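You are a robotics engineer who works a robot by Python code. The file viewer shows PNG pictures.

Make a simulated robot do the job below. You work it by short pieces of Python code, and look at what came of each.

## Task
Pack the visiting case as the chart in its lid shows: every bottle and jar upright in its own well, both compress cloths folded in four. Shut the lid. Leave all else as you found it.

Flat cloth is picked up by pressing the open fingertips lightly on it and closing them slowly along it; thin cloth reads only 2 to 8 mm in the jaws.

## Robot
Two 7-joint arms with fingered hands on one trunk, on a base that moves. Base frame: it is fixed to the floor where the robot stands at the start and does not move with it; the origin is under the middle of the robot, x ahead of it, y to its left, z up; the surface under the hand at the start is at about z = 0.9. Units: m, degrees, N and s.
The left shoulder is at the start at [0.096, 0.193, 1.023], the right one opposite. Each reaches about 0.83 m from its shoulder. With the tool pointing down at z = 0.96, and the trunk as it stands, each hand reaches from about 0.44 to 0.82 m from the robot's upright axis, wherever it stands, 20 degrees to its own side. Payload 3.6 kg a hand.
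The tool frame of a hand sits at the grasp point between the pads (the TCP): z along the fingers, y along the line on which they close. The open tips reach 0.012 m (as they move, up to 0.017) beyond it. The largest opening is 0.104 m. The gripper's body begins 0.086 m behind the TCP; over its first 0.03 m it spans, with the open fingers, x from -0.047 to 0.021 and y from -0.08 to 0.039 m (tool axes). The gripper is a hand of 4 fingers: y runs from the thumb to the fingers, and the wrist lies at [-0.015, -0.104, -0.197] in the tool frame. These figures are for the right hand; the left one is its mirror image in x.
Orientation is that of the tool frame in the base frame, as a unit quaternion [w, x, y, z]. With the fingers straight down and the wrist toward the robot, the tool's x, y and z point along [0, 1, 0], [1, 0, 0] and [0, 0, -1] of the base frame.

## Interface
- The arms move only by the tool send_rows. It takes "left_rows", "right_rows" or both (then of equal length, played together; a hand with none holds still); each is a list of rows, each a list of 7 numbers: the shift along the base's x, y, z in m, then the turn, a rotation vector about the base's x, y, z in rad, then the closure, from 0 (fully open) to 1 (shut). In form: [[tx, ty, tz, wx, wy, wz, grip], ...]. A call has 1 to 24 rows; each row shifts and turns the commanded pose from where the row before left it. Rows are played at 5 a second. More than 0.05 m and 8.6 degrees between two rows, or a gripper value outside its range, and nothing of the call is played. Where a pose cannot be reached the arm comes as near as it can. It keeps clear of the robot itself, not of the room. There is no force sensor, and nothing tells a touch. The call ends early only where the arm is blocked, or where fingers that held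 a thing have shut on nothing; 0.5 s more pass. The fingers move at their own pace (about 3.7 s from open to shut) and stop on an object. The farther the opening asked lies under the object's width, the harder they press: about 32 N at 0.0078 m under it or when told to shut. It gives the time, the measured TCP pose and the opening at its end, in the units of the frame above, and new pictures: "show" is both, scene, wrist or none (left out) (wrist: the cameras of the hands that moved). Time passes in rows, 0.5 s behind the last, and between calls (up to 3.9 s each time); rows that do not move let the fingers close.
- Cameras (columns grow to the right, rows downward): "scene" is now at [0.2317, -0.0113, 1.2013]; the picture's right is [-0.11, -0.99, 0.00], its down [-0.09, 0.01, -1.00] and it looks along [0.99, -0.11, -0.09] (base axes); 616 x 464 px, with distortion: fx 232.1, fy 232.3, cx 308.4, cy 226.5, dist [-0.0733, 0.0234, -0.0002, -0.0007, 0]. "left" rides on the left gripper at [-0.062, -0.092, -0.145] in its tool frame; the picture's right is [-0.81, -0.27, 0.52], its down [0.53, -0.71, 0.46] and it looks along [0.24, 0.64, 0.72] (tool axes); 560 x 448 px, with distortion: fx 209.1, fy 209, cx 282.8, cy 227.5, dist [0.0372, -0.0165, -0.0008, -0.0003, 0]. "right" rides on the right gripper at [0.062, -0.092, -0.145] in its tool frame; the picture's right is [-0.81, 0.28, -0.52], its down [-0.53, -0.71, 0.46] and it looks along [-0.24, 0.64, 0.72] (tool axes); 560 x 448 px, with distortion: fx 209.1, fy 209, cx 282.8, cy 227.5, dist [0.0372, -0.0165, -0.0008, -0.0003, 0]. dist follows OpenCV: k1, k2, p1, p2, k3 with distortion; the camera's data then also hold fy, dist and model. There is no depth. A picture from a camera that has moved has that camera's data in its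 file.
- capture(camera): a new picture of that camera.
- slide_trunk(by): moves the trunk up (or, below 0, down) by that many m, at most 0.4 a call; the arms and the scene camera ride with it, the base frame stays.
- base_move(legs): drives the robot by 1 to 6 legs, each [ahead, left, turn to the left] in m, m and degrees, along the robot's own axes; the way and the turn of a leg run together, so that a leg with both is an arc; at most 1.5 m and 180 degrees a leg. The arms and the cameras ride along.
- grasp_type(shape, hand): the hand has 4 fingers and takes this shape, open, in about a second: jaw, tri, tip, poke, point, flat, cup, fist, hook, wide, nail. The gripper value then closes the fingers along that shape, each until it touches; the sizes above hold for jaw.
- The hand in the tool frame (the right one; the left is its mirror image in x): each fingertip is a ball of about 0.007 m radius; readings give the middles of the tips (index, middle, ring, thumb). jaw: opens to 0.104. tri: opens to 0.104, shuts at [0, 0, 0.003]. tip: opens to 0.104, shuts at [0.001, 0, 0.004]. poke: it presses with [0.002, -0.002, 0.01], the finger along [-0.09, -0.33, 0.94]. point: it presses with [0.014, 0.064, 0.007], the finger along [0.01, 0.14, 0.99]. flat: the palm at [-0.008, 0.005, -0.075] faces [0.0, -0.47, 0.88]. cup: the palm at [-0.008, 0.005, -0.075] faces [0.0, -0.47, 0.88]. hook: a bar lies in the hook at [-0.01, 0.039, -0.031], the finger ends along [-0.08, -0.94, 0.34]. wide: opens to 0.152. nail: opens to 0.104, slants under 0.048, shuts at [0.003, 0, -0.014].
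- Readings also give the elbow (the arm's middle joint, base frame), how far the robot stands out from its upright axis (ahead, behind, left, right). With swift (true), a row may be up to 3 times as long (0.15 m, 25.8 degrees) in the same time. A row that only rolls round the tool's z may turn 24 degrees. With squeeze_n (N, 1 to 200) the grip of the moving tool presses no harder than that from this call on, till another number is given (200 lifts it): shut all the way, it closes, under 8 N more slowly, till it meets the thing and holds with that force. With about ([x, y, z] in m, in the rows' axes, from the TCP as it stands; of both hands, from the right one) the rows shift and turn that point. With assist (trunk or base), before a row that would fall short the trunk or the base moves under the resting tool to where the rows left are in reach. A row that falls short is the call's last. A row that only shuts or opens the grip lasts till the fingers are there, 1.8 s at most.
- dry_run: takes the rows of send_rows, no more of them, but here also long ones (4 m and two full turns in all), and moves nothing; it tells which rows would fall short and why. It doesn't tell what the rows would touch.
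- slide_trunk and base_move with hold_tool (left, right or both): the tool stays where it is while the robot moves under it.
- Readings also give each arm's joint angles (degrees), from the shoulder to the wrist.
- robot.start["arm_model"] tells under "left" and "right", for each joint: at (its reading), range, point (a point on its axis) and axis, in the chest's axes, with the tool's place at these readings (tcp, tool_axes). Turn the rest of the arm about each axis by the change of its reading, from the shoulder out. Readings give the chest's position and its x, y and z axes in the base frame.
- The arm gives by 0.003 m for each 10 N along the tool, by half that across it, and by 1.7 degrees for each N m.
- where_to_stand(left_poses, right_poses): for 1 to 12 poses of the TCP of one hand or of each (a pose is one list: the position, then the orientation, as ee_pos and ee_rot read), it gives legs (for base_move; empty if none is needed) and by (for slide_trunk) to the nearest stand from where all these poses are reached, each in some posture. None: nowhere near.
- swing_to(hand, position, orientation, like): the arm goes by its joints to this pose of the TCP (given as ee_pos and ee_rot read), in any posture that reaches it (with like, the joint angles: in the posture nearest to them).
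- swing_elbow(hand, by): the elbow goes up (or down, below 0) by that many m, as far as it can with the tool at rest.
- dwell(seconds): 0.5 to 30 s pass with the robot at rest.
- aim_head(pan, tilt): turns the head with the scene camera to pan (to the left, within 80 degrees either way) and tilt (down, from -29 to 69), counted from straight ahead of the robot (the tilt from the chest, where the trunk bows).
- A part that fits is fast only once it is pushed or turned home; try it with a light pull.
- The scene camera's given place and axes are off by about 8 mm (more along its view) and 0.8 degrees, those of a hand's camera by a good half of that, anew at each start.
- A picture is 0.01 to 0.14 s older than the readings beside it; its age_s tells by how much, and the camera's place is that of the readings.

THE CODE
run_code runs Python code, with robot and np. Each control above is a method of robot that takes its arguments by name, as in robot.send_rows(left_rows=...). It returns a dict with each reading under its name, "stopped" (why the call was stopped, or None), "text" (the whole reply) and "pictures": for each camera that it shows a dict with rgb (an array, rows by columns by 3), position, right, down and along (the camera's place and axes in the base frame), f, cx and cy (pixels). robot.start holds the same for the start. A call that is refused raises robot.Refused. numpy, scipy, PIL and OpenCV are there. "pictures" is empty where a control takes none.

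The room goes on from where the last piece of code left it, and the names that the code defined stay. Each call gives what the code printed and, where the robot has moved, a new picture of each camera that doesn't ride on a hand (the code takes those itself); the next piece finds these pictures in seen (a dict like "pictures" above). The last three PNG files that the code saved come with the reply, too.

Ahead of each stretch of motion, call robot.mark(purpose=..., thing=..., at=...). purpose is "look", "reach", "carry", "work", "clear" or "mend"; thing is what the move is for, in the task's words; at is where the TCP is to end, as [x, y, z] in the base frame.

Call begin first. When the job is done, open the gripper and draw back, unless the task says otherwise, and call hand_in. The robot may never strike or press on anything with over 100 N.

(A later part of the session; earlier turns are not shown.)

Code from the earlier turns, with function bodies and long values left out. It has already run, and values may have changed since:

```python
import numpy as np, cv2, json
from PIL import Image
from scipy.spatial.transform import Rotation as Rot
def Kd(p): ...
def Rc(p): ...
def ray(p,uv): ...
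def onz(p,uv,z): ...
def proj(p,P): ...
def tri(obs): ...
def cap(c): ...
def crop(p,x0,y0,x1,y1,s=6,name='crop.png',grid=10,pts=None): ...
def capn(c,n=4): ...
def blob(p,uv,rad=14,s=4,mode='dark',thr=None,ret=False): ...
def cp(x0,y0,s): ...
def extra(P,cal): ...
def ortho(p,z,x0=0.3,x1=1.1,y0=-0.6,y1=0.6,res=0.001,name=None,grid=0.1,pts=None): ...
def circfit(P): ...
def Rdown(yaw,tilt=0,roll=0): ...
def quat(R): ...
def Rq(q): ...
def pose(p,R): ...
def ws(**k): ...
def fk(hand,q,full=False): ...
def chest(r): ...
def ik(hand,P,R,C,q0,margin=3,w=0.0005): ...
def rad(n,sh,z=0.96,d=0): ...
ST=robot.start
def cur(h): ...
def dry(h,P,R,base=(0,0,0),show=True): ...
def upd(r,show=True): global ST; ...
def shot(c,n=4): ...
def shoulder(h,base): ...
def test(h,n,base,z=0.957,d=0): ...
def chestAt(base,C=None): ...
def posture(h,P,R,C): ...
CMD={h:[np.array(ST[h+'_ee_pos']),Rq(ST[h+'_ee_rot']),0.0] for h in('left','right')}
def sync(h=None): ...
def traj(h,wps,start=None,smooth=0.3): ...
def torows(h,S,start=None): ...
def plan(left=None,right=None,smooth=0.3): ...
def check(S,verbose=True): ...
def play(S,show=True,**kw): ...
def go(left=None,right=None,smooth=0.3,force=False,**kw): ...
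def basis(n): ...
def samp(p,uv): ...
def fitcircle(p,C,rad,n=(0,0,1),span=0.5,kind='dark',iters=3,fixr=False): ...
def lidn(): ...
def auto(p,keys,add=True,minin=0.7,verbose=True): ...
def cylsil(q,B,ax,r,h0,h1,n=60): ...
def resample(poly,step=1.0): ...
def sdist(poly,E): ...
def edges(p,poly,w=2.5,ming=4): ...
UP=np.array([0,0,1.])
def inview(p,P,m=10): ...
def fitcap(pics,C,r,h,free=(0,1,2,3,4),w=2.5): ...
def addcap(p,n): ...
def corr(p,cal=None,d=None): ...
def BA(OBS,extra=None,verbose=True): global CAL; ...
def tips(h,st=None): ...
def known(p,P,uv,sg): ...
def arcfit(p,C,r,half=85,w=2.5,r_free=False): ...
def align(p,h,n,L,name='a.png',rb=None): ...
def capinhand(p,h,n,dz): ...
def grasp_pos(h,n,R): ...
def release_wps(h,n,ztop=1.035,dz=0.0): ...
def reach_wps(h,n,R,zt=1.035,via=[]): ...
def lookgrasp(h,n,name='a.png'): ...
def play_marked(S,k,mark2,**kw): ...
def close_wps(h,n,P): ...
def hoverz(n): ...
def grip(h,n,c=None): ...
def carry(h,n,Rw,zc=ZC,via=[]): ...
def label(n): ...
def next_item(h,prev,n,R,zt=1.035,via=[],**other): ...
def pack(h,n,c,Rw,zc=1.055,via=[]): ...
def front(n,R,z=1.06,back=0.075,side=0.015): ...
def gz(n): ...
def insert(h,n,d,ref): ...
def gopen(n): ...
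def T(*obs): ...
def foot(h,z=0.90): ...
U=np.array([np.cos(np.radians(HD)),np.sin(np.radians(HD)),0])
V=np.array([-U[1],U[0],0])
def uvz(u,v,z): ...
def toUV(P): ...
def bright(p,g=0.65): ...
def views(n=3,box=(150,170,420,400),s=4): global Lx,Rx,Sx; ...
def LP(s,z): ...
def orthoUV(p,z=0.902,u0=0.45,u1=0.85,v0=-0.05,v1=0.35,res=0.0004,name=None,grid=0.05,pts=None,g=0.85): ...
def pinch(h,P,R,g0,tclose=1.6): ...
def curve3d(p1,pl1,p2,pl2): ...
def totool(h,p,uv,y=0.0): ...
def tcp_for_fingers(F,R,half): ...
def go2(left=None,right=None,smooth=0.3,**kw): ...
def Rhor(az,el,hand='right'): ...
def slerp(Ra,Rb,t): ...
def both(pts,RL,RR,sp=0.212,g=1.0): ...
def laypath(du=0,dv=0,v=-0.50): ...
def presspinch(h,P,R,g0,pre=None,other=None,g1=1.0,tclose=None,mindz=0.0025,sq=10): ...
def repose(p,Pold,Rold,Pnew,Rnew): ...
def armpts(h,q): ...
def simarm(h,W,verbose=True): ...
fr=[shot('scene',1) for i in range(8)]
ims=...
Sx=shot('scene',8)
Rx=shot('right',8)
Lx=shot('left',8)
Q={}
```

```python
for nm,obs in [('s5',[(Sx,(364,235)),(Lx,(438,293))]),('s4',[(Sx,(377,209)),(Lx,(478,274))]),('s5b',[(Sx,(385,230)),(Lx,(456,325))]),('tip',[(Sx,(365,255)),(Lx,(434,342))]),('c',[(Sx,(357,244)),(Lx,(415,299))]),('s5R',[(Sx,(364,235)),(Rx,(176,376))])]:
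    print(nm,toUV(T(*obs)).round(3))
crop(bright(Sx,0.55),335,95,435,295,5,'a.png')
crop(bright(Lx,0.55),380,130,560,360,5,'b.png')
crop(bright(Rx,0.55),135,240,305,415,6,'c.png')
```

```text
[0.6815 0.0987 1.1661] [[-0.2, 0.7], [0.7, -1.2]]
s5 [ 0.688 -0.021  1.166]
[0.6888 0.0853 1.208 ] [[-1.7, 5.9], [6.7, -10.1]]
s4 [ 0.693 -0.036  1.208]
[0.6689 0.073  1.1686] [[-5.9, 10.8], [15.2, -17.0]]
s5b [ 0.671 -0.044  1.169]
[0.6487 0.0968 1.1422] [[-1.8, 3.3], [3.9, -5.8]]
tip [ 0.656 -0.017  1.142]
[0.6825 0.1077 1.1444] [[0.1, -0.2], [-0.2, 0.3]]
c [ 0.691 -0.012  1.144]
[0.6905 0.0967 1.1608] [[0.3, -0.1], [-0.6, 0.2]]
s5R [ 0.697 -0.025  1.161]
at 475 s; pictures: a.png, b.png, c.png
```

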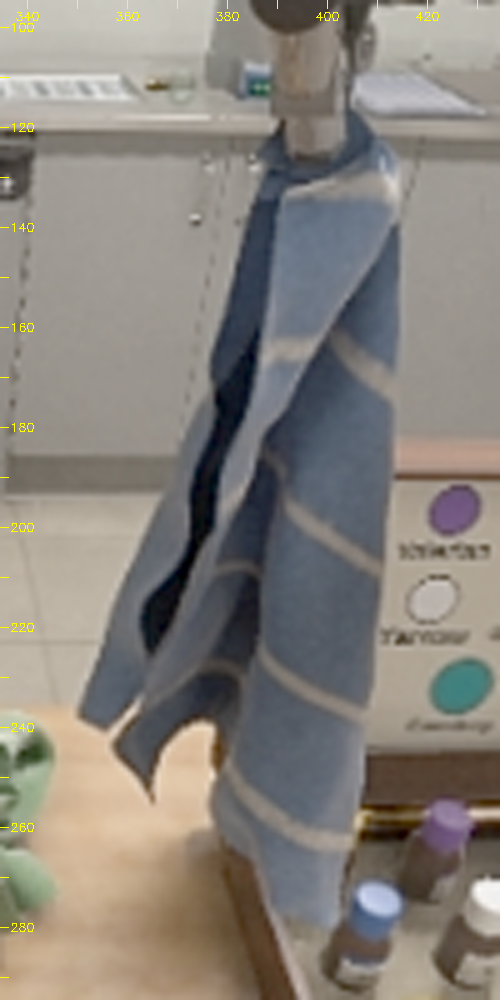

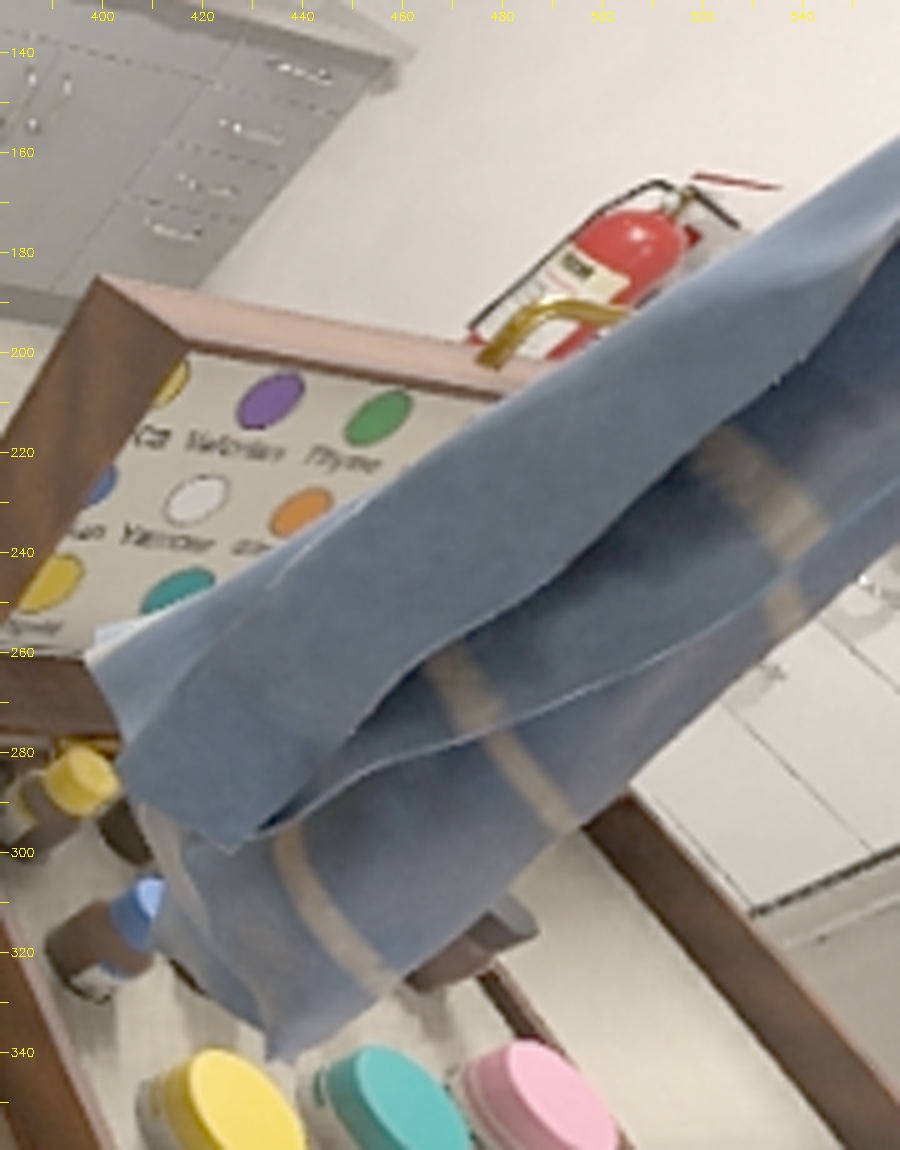

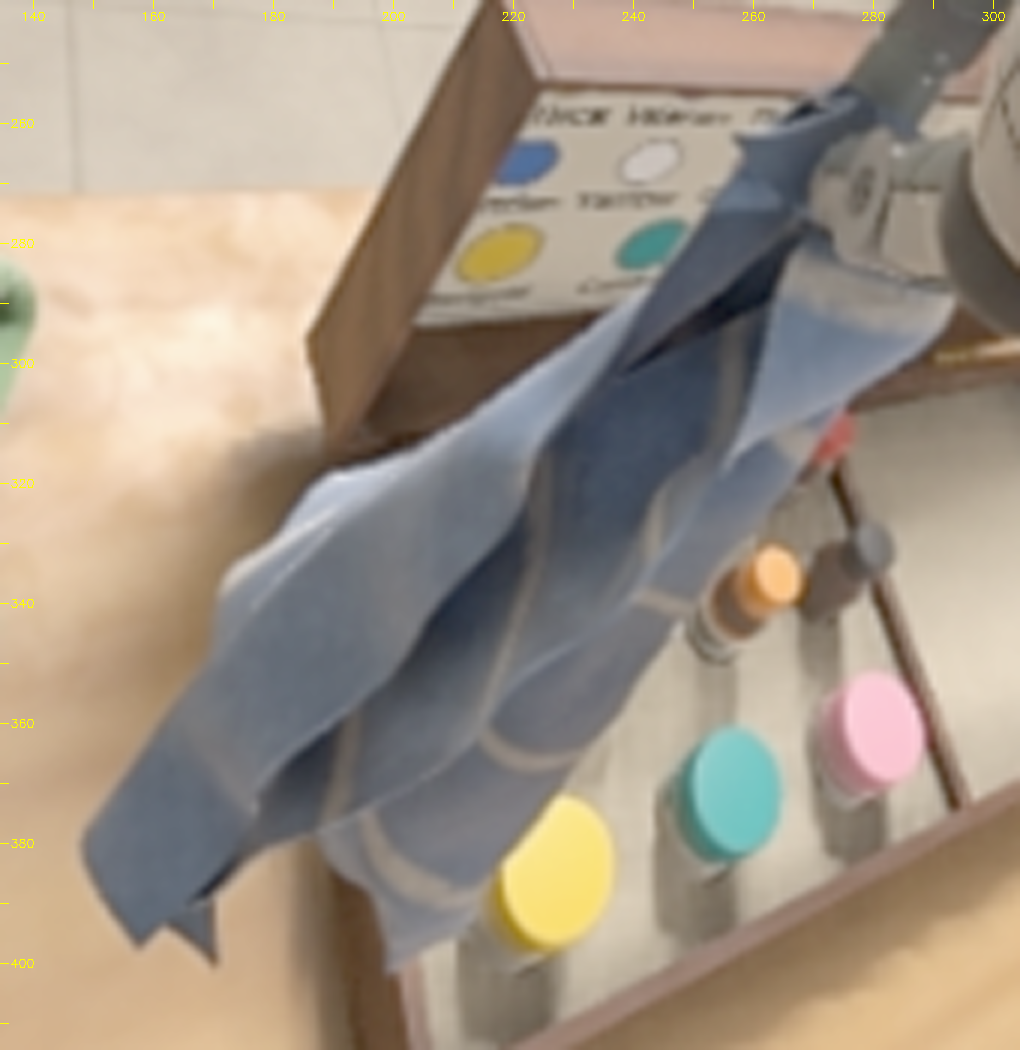

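```python
for uv in[(365,255),(357,244),(364,235)]:
    for z in(1.15,1.12,1.09,1.06,1.03,1.0):
        P=onz(corr(Sx),uv,z); print(uv,toUV(P).round(3),round(np.linalg.norm(P-cur('right')[0]),3),'L',proj(corr(Lx),P[None])[0].round(0),'R',proj(corr(Rx),P[None])[0].round(0))
print(toUV(np.array(Rx['position'])),toUV(np.array(Sx['position'])),toUV(np.array(Lx['position'])))
crop(bright(Lx,0.55),385,255,465,350,10,'b.png')
```

```text
(365, 255) [ 0.656 -0.019  1.15 ] 0.222 L [446. 333.] R [171. 424.]
(365, 255) [ 0.686 -0.03   1.12 ] 0.243 L [415. 314.] R [170. 395.]
(365, 255) [ 0.716 -0.041  1.09 ] 0.27 L [394. 301.] R [169. 373.]
(365, 255) [ 0.745 -0.052  1.06 ] 0.301 L [378. 292.] R [169. 356.]
(365, 255) [ 0.775 -0.062  1.03 ] 0.335 L [367. 284.] R [169. 342.]
(365, 255) [ 0.805 -0.073  1.   ] 0.37 L [357. 279.] R [169. 331.]
(357, 244) [ 0.684 -0.01   1.15 ] 0.217 L [421. 303.] R [160. 397.]
(357, 244) [ 0.717 -0.02   1.12 ] 0.242 L [394. 288.] R [159. 370.]
(357, 244) [ 0.75 -0.03  1.09] 0.272 L [376. 278.] R [159. 349.]
(357, 244) [ 0.782 -0.04   1.06 ] 0.306 L [363. 271.] R [159. 334.]
(357, 244) [ 0.815 -0.05   1.03 ] 0.343 L [352. 265.] R [159. 321.]
(357, 244) [ 0.848 -0.059  1.   ] 0.382 L [344. 260.] R [159. 311.]
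(364, 235) [ 0.709 -0.028  1.15 ] 0.211 L [421. 281.] R [174. 366.]
(364, 235) [ 0.745 -0.04   1.12 ] 0.241 L [397. 270.] R [174. 343.]
(364, 235) [ 0.78  -0.052  1.09 ] 0.276 L [380. 262.] R [173. 326.]
(364, 235) [ 0.815 -0.063  1.06 ] 0.315 L [367. 256.] R [173. 312.]
(364, 235) [ 0.851 -0.075  1.03 ] 0.356 L [358. 251.] R [172. 301.]
(364, 235) [ 0.886 -0.087  1.   ] 0.398 L [350. 247.] R [172. 292.]
[0.64832459 0.07587229 1.47      ] [0.3706198  0.08747143 1.4262    ] [0.60802606 0.18421604 1.3025    ]
at 475 s; pictures: b.png
```

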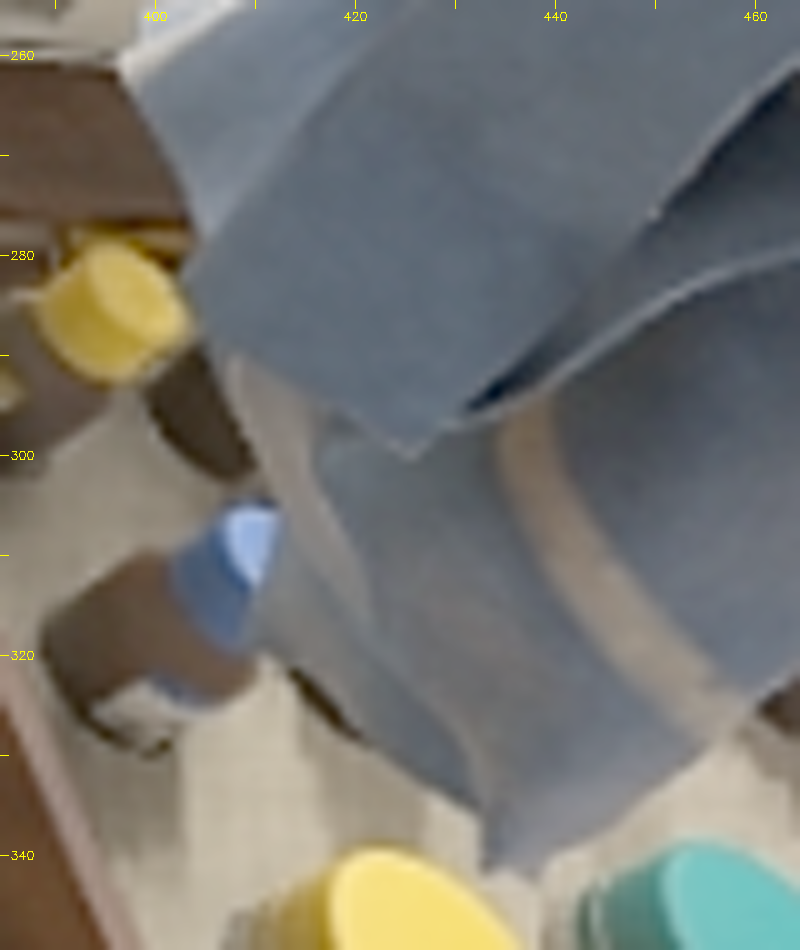

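```python
A_S=[(356,241),(360,236),(364,228),(362.7,221),(363,216),(367,211),(371.5,205),(372.5,197),(373,188),(376,175)]
A_L=[(425,300.5),(436,289),(447,279),(455,269),(462,262),(477,253),(492,244),(505,229),(520,215),(540,201)]
B_L=[(415,300),(430,296),(438,292.5),(447,286),(456,281.5),(468,278),(478,274),(500,266),(520,257),(537,246)]
B_S=[(357,244),(362,237),(364,231),(366,224),(369.5,216),(373,208),(377,199),(379,190),(382,180),(386,168)]
for nm,l,s in[('A',A_L,A_S),('B',B_L,B_S)]:
    print(nm); o=curve3d(Lx,l,Sx,s)
```

```text
A
[ 0.6827 -0.0071  1.1586] 0.1
[ 0.6893 -0.0158  1.169 ] 0.3
[ 0.6932 -0.0199  1.1817] 0.2
[ 0.6947 -0.0162  1.1955] 0.1
[ 0.6962 -0.0161  1.2044] 0.1
[ 0.6982 -0.0229  1.2152] 0.2
[ 0.6995 -0.0277  1.2263] 0.1
[ 0.7032 -0.0278  1.2405] 0.1
[ 0.7046 -0.0267  1.2544] 0.0
[ 0.7043 -0.0271  1.2682] 0.1
B
[ 0.6901 -0.0121  1.1446] 0.1
[ 0.6874 -0.0162  1.1592] 0.3
[ 0.6869 -0.0182  1.167 ] 0.2
[ 0.6882 -0.0199  1.1775] 0.2
[ 0.6874 -0.0203  1.1868] 0.1
[ 0.6848 -0.0203  1.1972] 0.0
[ 0.6839 -0.0215  1.2053] 0.3
[ 0.6813 -0.0234  1.221 ] 0.3
[ 0.6803 -0.0254  1.2341] 0.1
[ 0.6816 -0.0284  1.2454] 0.3
at 475 s; pictures: none, as the robot has not moved
```

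```python
RLg=Rhor(-74,-36,'left'); half=0.0215
def tcpF(F,R,half): return F-R@np.array([-0.001,half,0.004])
P1=tcpF(uvz(0.683,0.012,1.256),RLg,half); P2=tcpF(uvz(0.692,-0.035,1.232),RLg,half)
W=[(P1+V*0.03-UP*0.02,RLg,0.72,0.10),(P1,RLg,0.72,0.06),(P2,RLg,0.72,0.04),(None,None,0.72,0.1,0.3)]
simarm('left',W)
robot.mark(purpose='reach',thing='blue compress cloth',at=P2.tolist())
r=go2(left=W); print(toUV(tips('left')).round(3))
views(2,(320,150,430,290),7)
crop(bright(Lx,0.6),200,150,400,350,5,'b.png')
crop(bright(Rx,0.55),135,240,305,415,6,'c.png')
```

```text
0 [ 70.  54. -57. 131.  46. -60. 103.] 0.0 elb [0.358 0.589 1.206] fore [0.428 0.525 1.228] wrist [0.521 0.362 1.284]
2 [ 72.  49. -57. 134.  42. -67. 109.] 0.0 elb [0.382 0.575 1.204] fore [0.441 0.504 1.233] wrist [0.508 0.333 1.301]
4 [ 75.  43. -57. 137.  40. -75. 116.] 0.0 elb [0.41  0.554 1.204] fore [0.457 0.477 1.24 ] wrist [0.494 0.301 1.318]
6 [ 79.  36. -57. 138.  37. -84. 122.] 0.0 elb [0.441 0.527 1.209] fore [0.473 0.446 1.25 ] wrist [0.481 0.27  1.336]
8 [ 82.  30. -58. 137.  37. -88. 124.] 0.0 elb [0.463 0.504 1.218] fore [0.488 0.421 1.262] wrist [0.479 0.246 1.35 ]
10 [ 84.  26. -59. 135.  37. -90. 125.] 0.0 elb [0.478 0.485 1.225] fore [0.499 0.402 1.27 ] wrist [0.482 0.229 1.359]
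12 [ 84.  24. -61. 133.  34. -90. 126.] 0.0 elb [0.484 0.473 1.222] fore [0.505 0.389 1.265] wrist [0.487 0.215 1.353]
14 [ 83.  22. -63. 131.  32. -90. 126.] 0.0 elb [0.489 0.462 1.219] fore [0.51  0.377 1.26 ] wrist [0.492 0.202 1.347]
16 [ 83.  19. -64. 129.  30. -90. 127.] 0.0 elb [0.494 0.451 1.215] fore [0.514 0.365 1.255] wrist [0.497 0.19  1.34 ]
18 [ 83.  19. -65. 128.  29. -89. 127.] 0.0 elb [0.495 0.447 1.214] fore [0.516 0.361 1.253] wrist [0.499 0.185 1.337]
19 [ 83.  19. -65. 128.  29. -89. 127.] 0.0 elb [0.495 0.447 1.214] fore [0.516 0.361 1.253] wrist [0.499 0.185 1.337]
t=478.6 left at [0.667  0.0792 1.2331] err [ 0.4 -0.5 -0.4] rot [ 0.3 -0.1 -0.2] open 0.029 q [83.1, 18.5, -64.7, 128.4, 29.5, -89.3, 126.3] elb [0.496, 0.447, 1.214]
[[ 0.692 -0.035  1.231]
 [ 0.655  0.003  1.254]
 [ 0.648  0.018  1.245]
 [ 0.649 -0.047  1.231]]
at 479 s; pictures: scene, a.png, b.png, c.png
```

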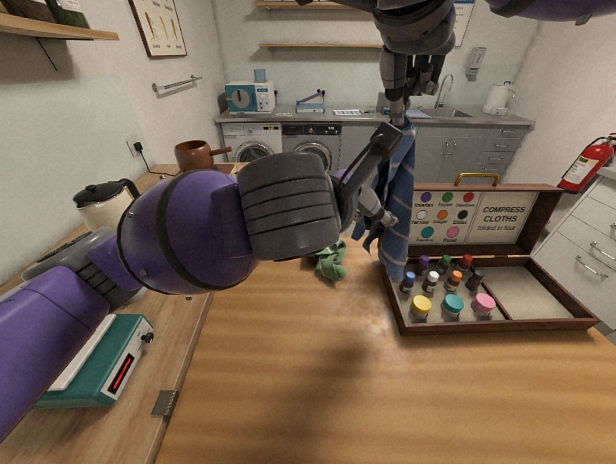

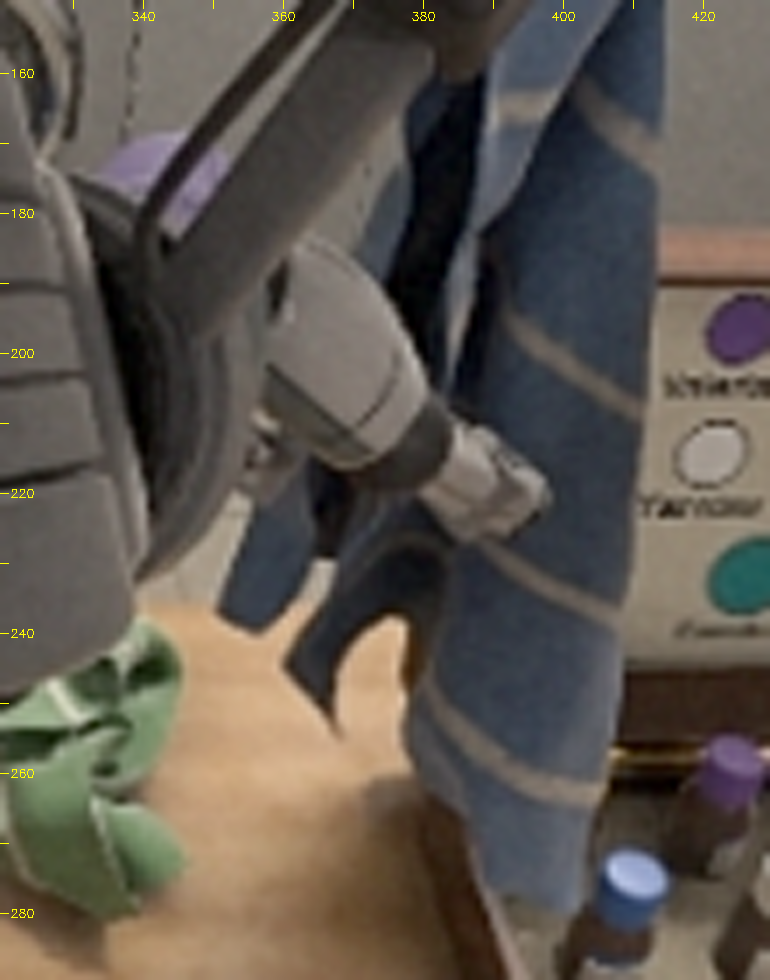

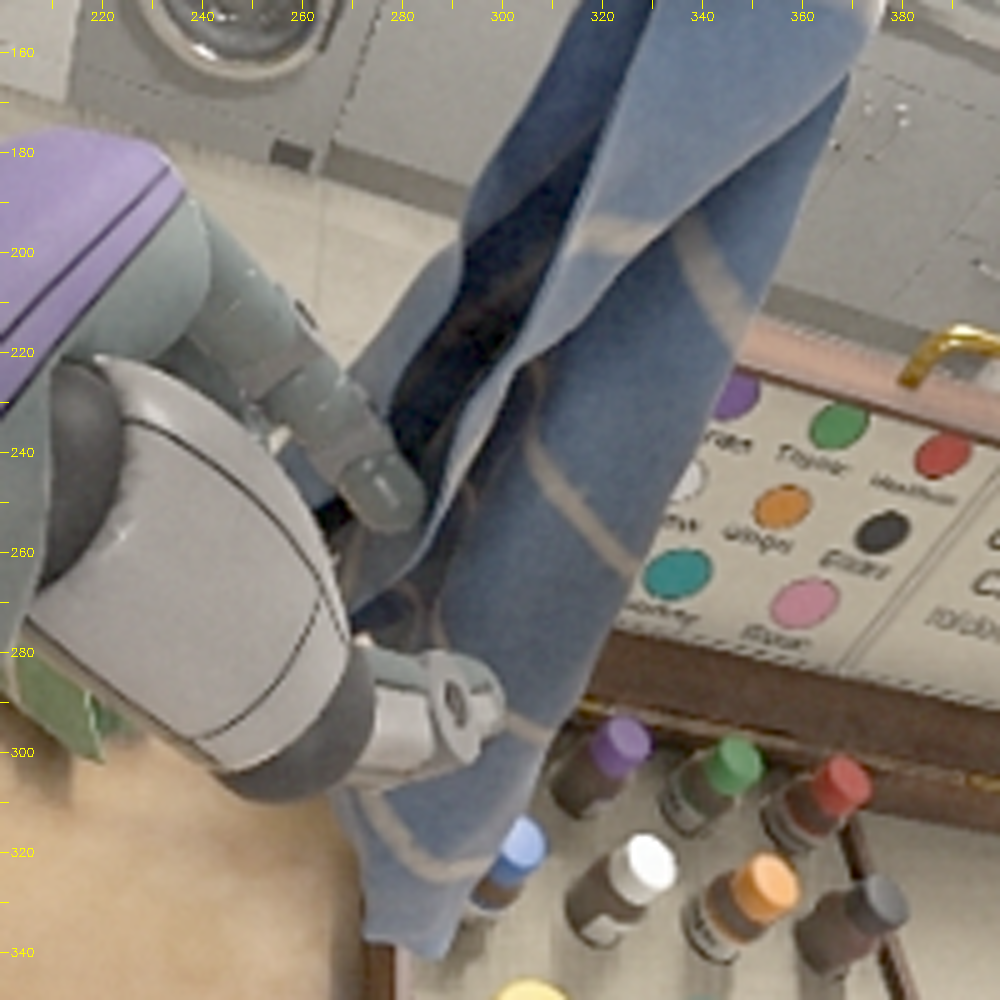

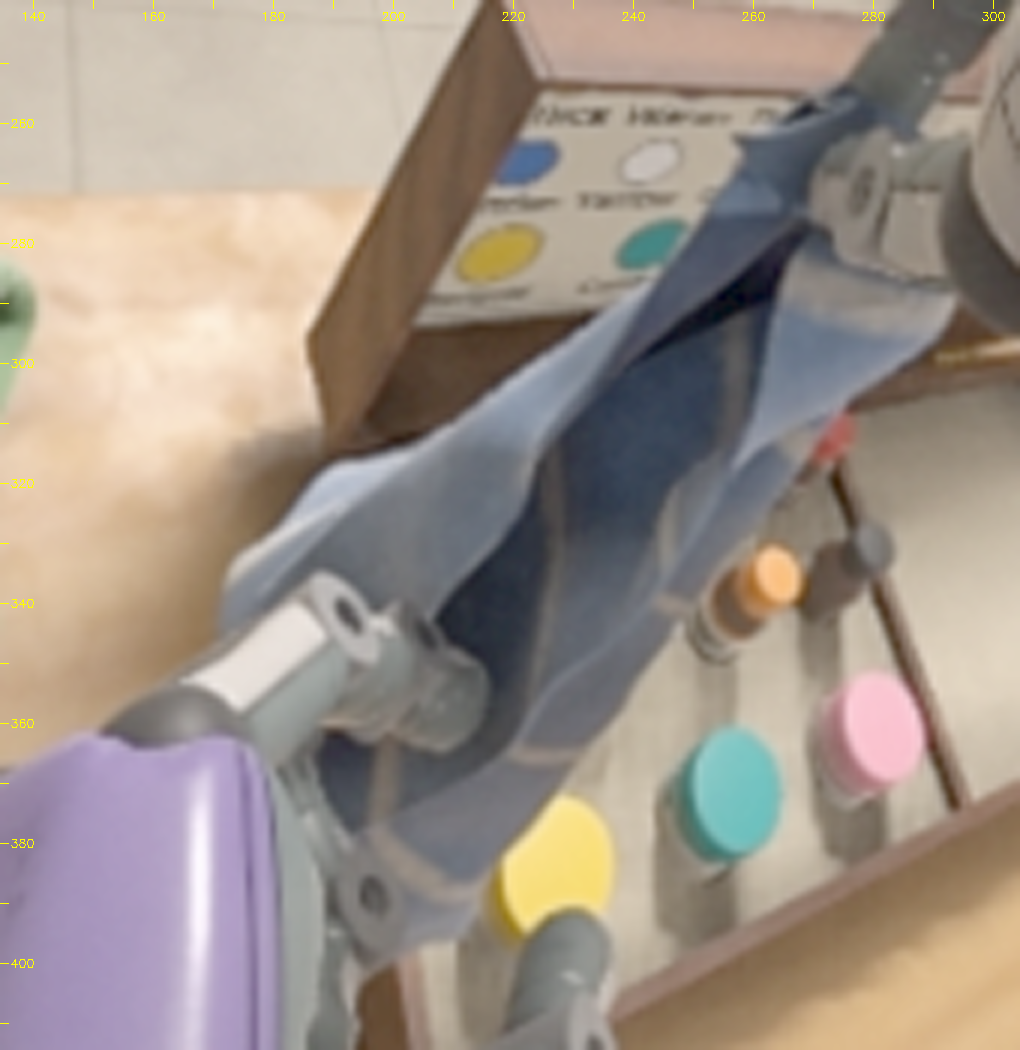

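```python
RLg=Rhor(-62,-32,'left')
P3=tcpF(uvz(0.699,-0.033,1.156),RLg,half)
W=[(P3,RLg,0.72,0.05),(None,None,0.72,0.1,0.4)]
simarm('left',W,False)
r=go2(left=W); print(toUV(tips('left')).round(3))
views(2,(320,170,430,290),8)
crop(bright(Lx,0.6),220,170,360,330,6,'b.png')
crop(bright(Rx,0.55),125,300,255,430,7,'c.png')
```

```text
t=482.2 left at [0.6753 0.0784 1.1565] err [ 0.5 -0.3 -0.8] rot [ 0.2 -0.1 -0.3] open 0.029 q [72.8, 15.7, -75.9, 127.3, 6.0, -93.5, 138.3] elb [0.48, 0.427, 1.157]
[[ 0.7   -0.033  1.155]
 [ 0.654 -0.002  1.174]
 [ 0.644  0.01   1.164]
 [ 0.66  -0.053  1.154]]
at 482 s; pictures: scene, a.png, b.png, c.png
```

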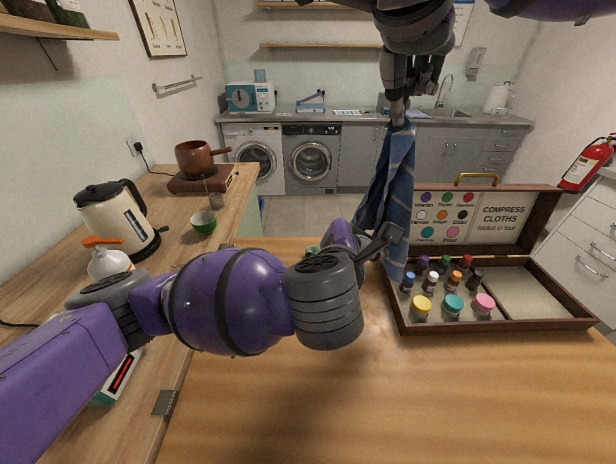

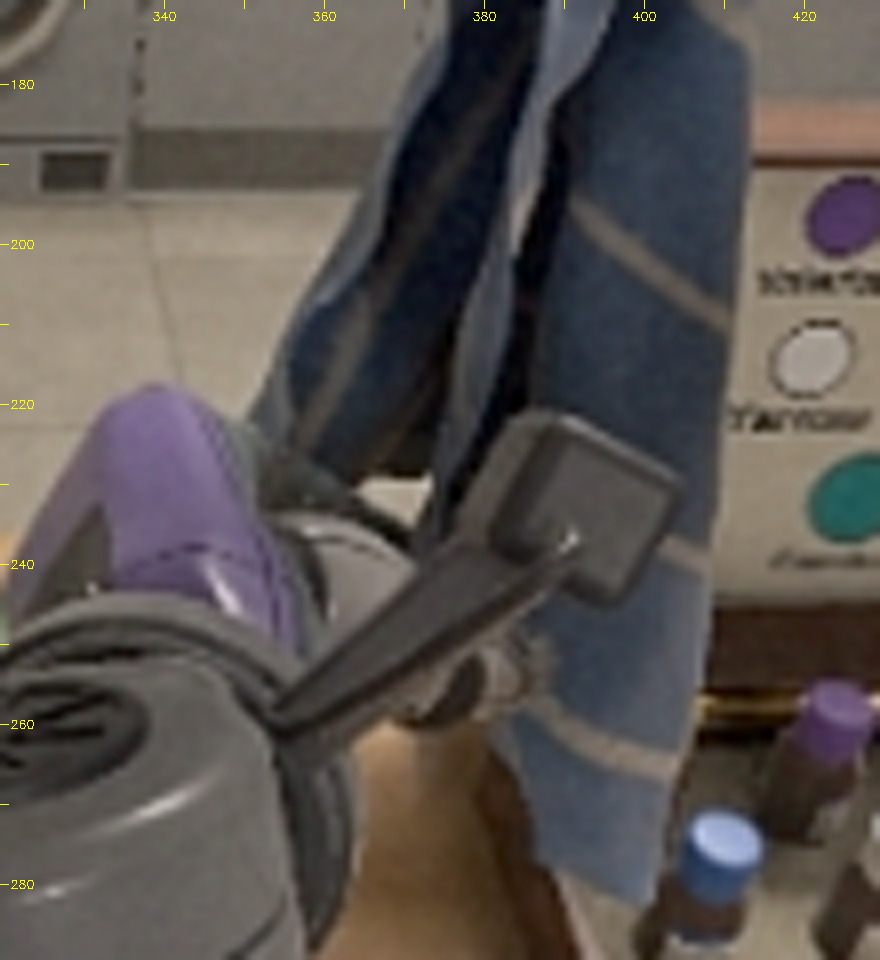

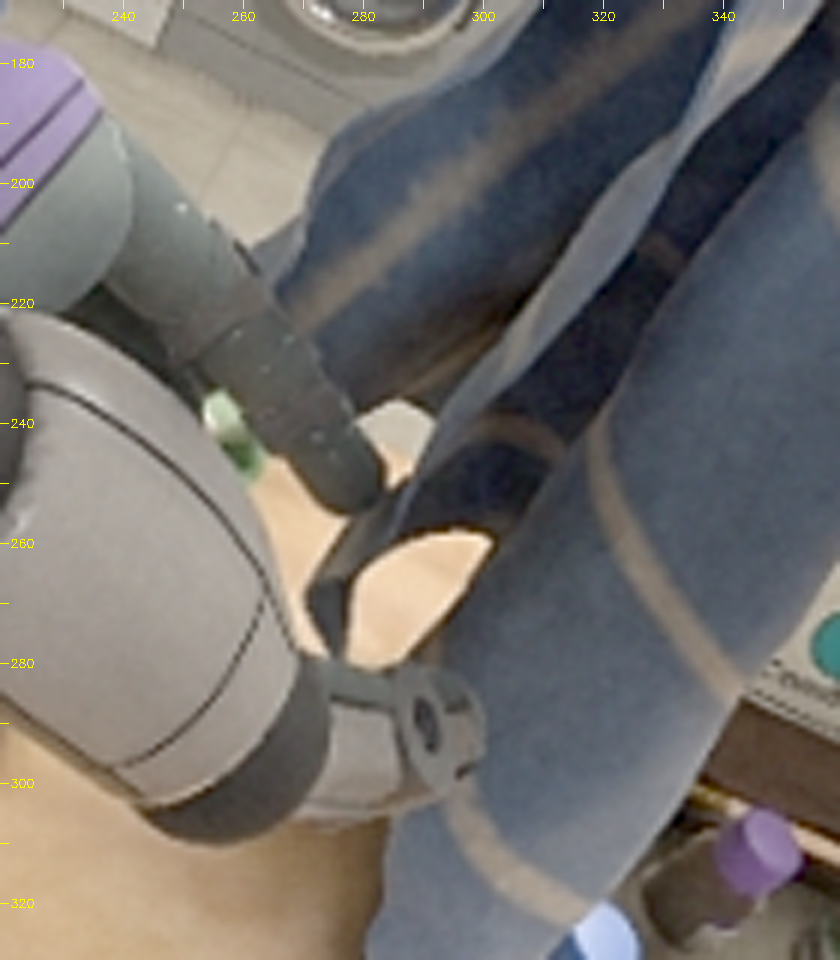

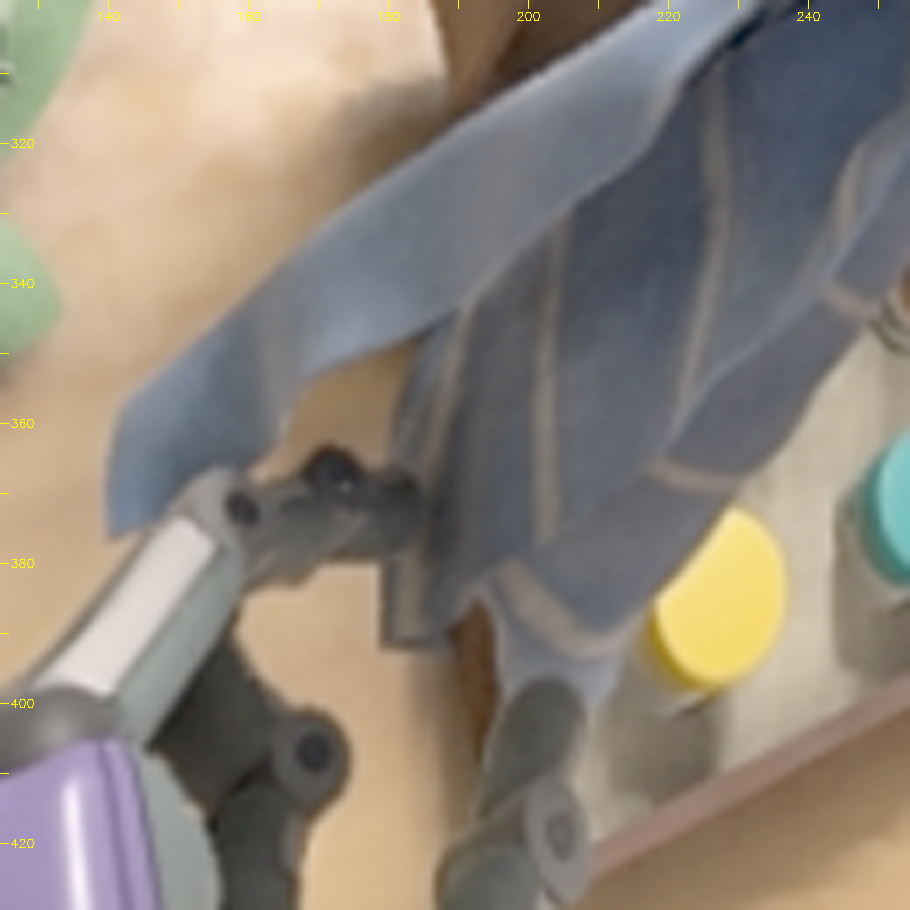

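```python
for nm,obs in [('a',[(Lx,(275.5,279)),(Rx,(179,391.5))]),('b',[(Lx,(270.5,268)),(Rx,(179,391.5))]),('c',[(Lx,(275.5,279)),(Rx,(187,392.5))]),('d',[(Lx,(270.5,268)),(Rx,(179,381))]),('s5 inner',[(Lx,(305,241)),(Rx,(186,375))]),('arch',[(Lx,(300,259)),(Rx,(193,383))]),('lobe s5',[(Lx,(316,322)),(Rx,(212,391)),(Sx,(403,265))]),('lobe s4',[(Lx,(342,285)),(Rx,(229,368)),(Sx,(408,240))])]:
    print(nm,toUV(T(*obs)).round(3))
crop(bright(Lx,0.45),255,205,335,295,11,'b.png',pts=proj(corr(Lx),np.array([tips('left')[0],tips('left')[3],cur('left')[0]])))
crop(bright(Rx,0.45),160,335,230,410,12,'c.png',pts=proj(corr(Rx),np.array([tips('left')[0],tips('left')[3],cur('left')[0]])))
```

```text
[0.6821 0.0776 1.1277] [[-3.6, -0.4], [3.1, -1.7]]
a [ 0.685 -0.042  1.128]
[0.6785 0.0854 1.1432] [[-0.7, -0.1], [0.7, -0.4]]
b [ 0.683 -0.034  1.143]
[0.6767 0.0749 1.1366] [[0.4, 0.0], [-0.3, 0.2]]
c [ 0.679 -0.044  1.137]
[0.6913 0.0834 1.1301] [[0.7, 0.0], [-0.6, 0.3]]
d [ 0.695 -0.038  1.13 ]
[0.6875 0.0813 1.1808] [[-11.0, -2.3], [9.3, -3.4]]
s5 inner [ 0.691 -0.039  1.181]
[0.6808 0.0727 1.1676] [[-6.5, -1.1], [5.3, -2.2]]
arch [ 0.683 -0.047  1.168]
[0.679  0.0191 1.1058] [[-5.4, -0.3], [6.6, -2.3], [-2.2, -0.1]]
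lobe s5 [ 0.672 -0.099  1.106]
[0.692  0.0208 1.1578] [[-2.9, 0.5], [4.3, -1.3], [-2.0, -0.1]]
lobe s4 [ 0.685 -0.1    1.158]
at 482 s; pictures: b.png, c.png
```

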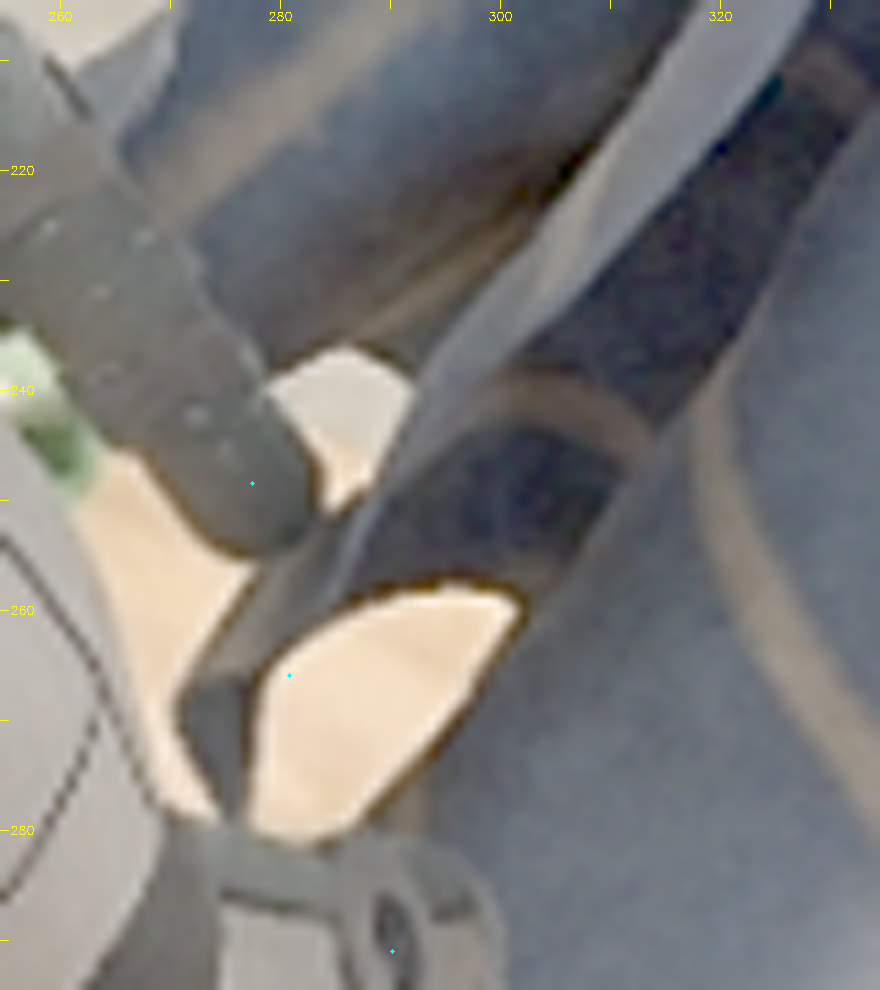

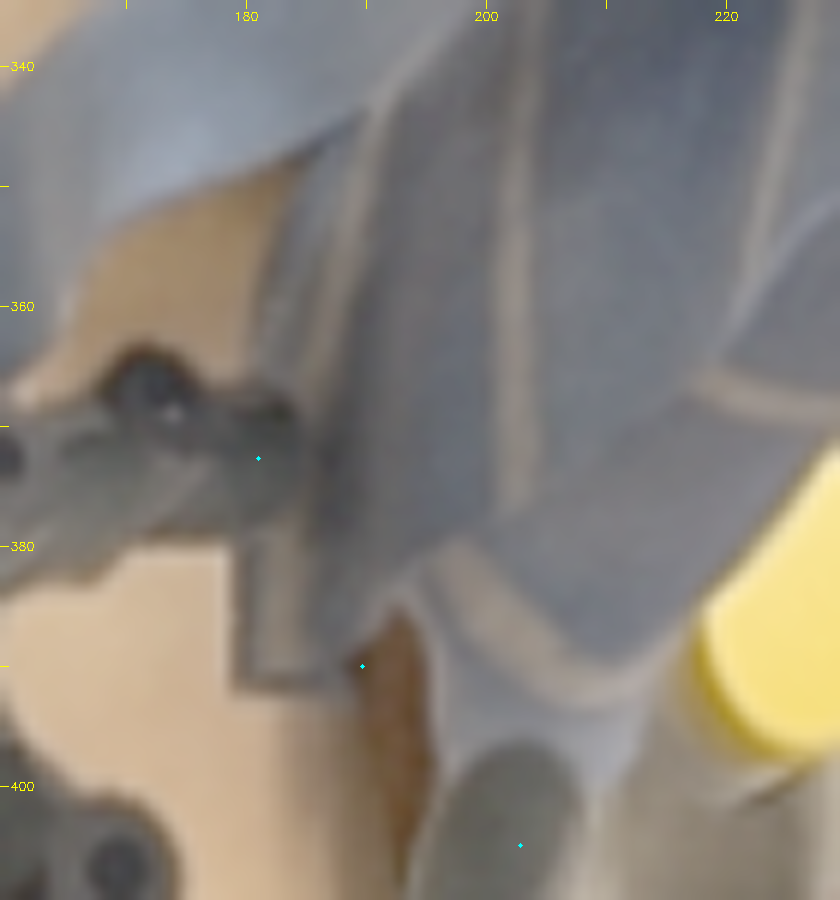

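```python
F=uvz(0.697,-0.035,1.154)
R0_=Rhor(-57,-28,'left')
best=None
for s in(1,-1):
    R_=R0_@Rot.from_euler('z',s*24,degrees=True).as_matrix()
    if R_[2,1]>0: RLg=R_
print(toUV(RLg[:,1]).round(2),toUV(RLg[:,2]).round(2))
W=[(tcpF(F,RLg,half),RLg,0.72,0.03,0.9),(tcpF(F,RLg,0.0078),RLg,1.0,0.03,1.4),(None,None,1.0,0.1,0.4)]
simarm('left',W)
r=go2(left=W,squeeze_n=10); print(toUV(tips('left')).round(3),np.array(ST['left_fingertips'])[[0,3]])
views(2,(320,170,430,290),8)
crop(bright(Lx,0.5),230,190,350,320,7,'b.png')
crop(bright(Rx,0.5),135,320,245,420,9,'c.png')
```

```text
[0.87 0.34 0.36] [ 0.48 -0.74 -0.47]
0 [ 73.  16. -77. 128.   5. -93. 138.] 0.0 elb [0.479 0.429 1.157] fore [0.499 0.337 1.179] wrist [0.483 0.153 1.245]
2 [ 73.  18. -82. 128.  -4. -89. 136.] 0.0 elb [0.475 0.44  1.158] fore [0.493 0.346 1.17 ] wrist [0.476 0.158 1.22 ]
4 [ 74.  21. -88. 128. -13. -84. 135.] 0.0 elb [0.47  0.451 1.159] fore [0.488 0.356 1.162] wrist [0.471 0.164 1.195]
6 [ 74.  21. -88. 128. -15. -83. 135.] 0.0 elb [0.469 0.455 1.16 ] fore [0.488 0.36  1.162] wrist [0.474 0.167 1.192]
8 [ 74.  22. -88. 128. -14. -82. 135.] 0.0 elb [0.469 0.456 1.162] fore [0.489 0.362 1.164] wrist [0.477 0.169 1.193]
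10 [ 75.  22. -88. 127. -14. -82. 135.] 0.0 elb [0.469 0.458 1.164] fore [0.491 0.364 1.166] wrist [0.48  0.171 1.194]
12 [ 75.  22. -88. 127. -14. -81. 135.] 0.0 elb [0.469 0.459 1.165] fore [0.491 0.365 1.167] wrist [0.482 0.172 1.195]
14 [ 75.  22. -88. 127. -14. -81. 135.] 0.0 elb [0.469 0.459 1.165] fore [0.491 0.365 1.167] wrist [0.482 0.172 1.195]
t=486.6 left at [0.6841 0.0849 1.1513] err [ 0.2 -1.1 -1. ] rot [-0.1 -0.  -0.2] open 0.0 q [74.9, 22.2, -87.7, 127.1, -13.6, -80.8, 134.9] elb [0.469, 0.459, 1.165]
[[ 0.691 -0.041  1.155]
 [ 0.66   0.01   1.169]
 [ 0.656  0.025  1.16 ]
 [ 0.686 -0.038  1.146]] [[-0.006   0.0014  0.0042]
 [ 0.0024 -0.005   0.0028]]
at 487 s; pictures: scene, a.png, b.png, c.png
```

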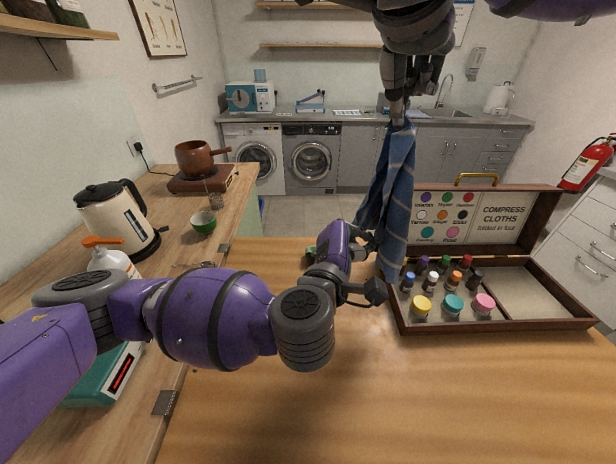

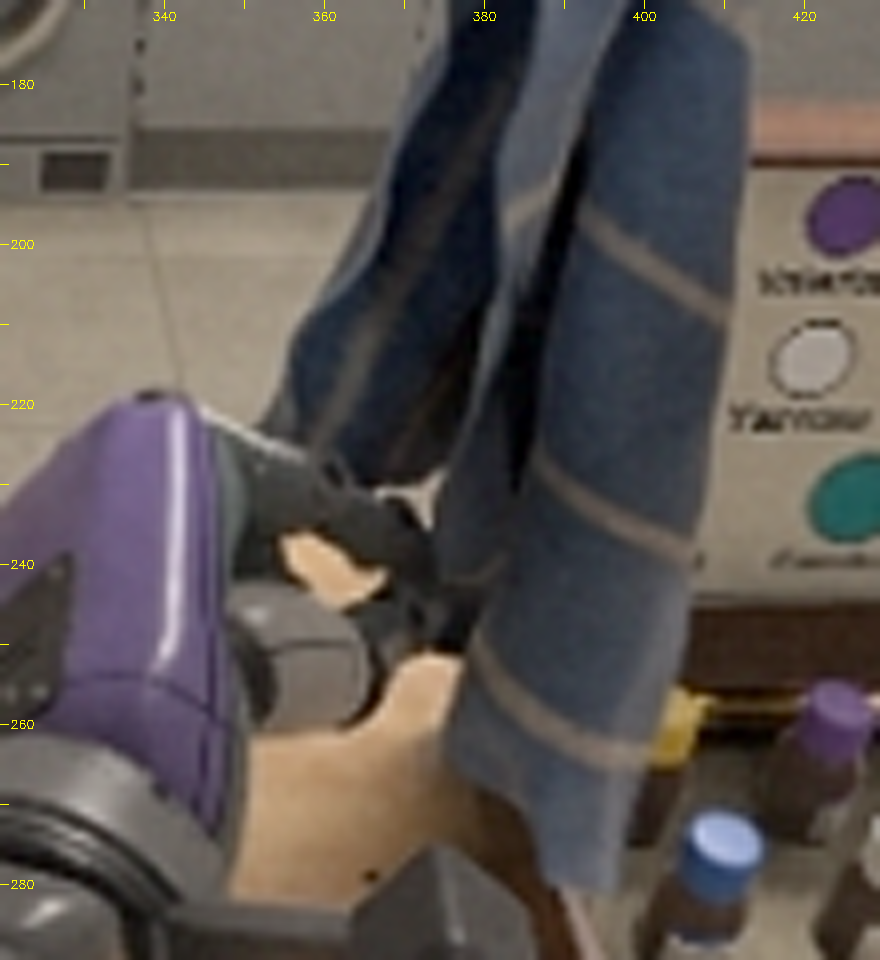

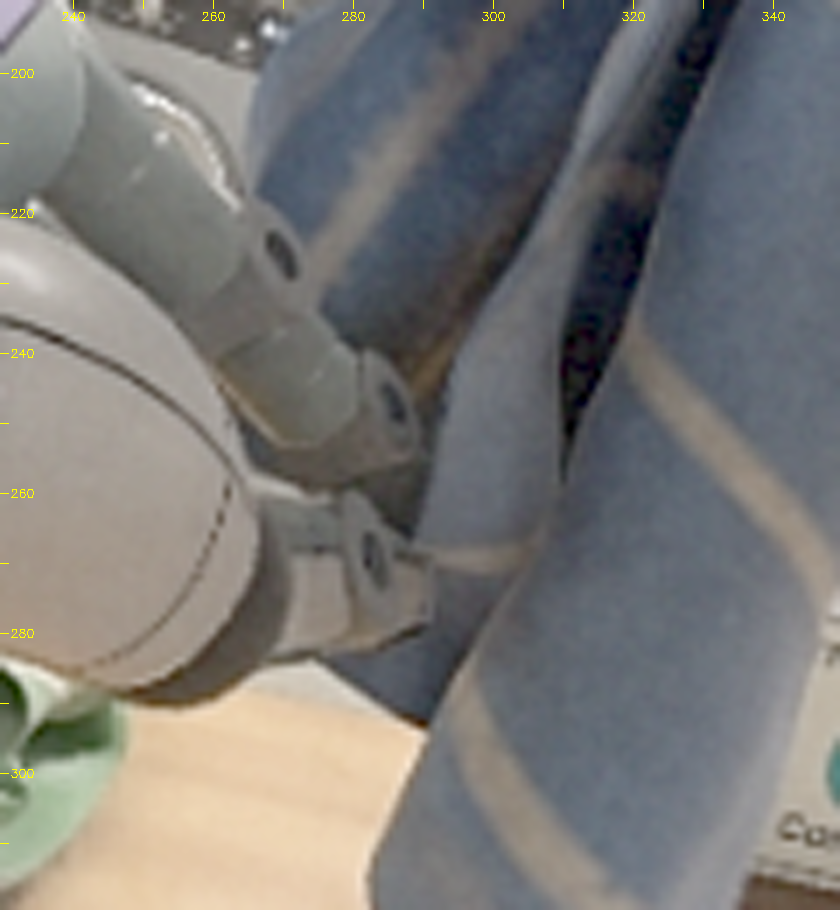

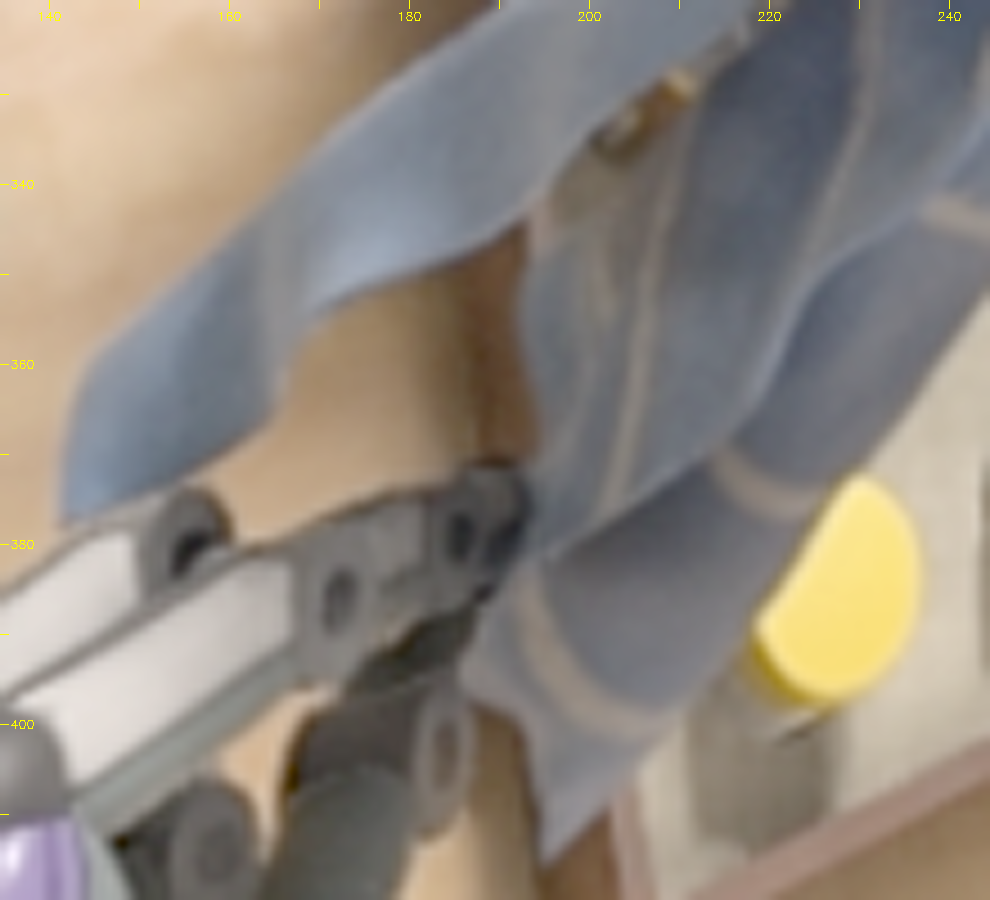

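```python
Pc=CMD['left'][0]; RLg=Rhor(-68,-26,'left')@Rot.from_euler('z',0,degrees=True).as_matrix()
robot.mark(purpose='mend',thing='blue compress cloth',at=(Pc-U*0.004).tolist())
r=go2(left=[(Pc-U*0.004-UP*0.003,RLg,0.66,0.03,1.5),(None,None,0.66,0.1,0.8)]); print(toUV(tips('left')).round(3))
views(2,(320,170,430,290),8)
pp=np.array([tips('left')[0],tips('left')[3],cur('left')[0]])
crop(bright(Lx,0.5),230,190,350,320,7,'b.png',pts=proj(corr(Lx),pp))
crop(bright(Rx,0.5),135,320,245,420,9,'c.png',pts=proj(corr(Rx),pp))
```

```text
t=490.1 left at [0.6805 0.084  1.1488] err [ 0.6 -1.3 -0.5] rot [-0.2  0.  -0.3] open 0.035 q [72.5, 23.6, -78.8, 127.9, 3.5, -77.7, 142.6] elb [0.462, 0.466, 1.159]
[[ 0.708 -0.03   1.147]
 [ 0.665  0.007  1.162]
 [ 0.657  0.019  1.151]
 [ 0.661 -0.047  1.147]]
at 490 s; pictures: scene, a.png, b.png, c.png
```

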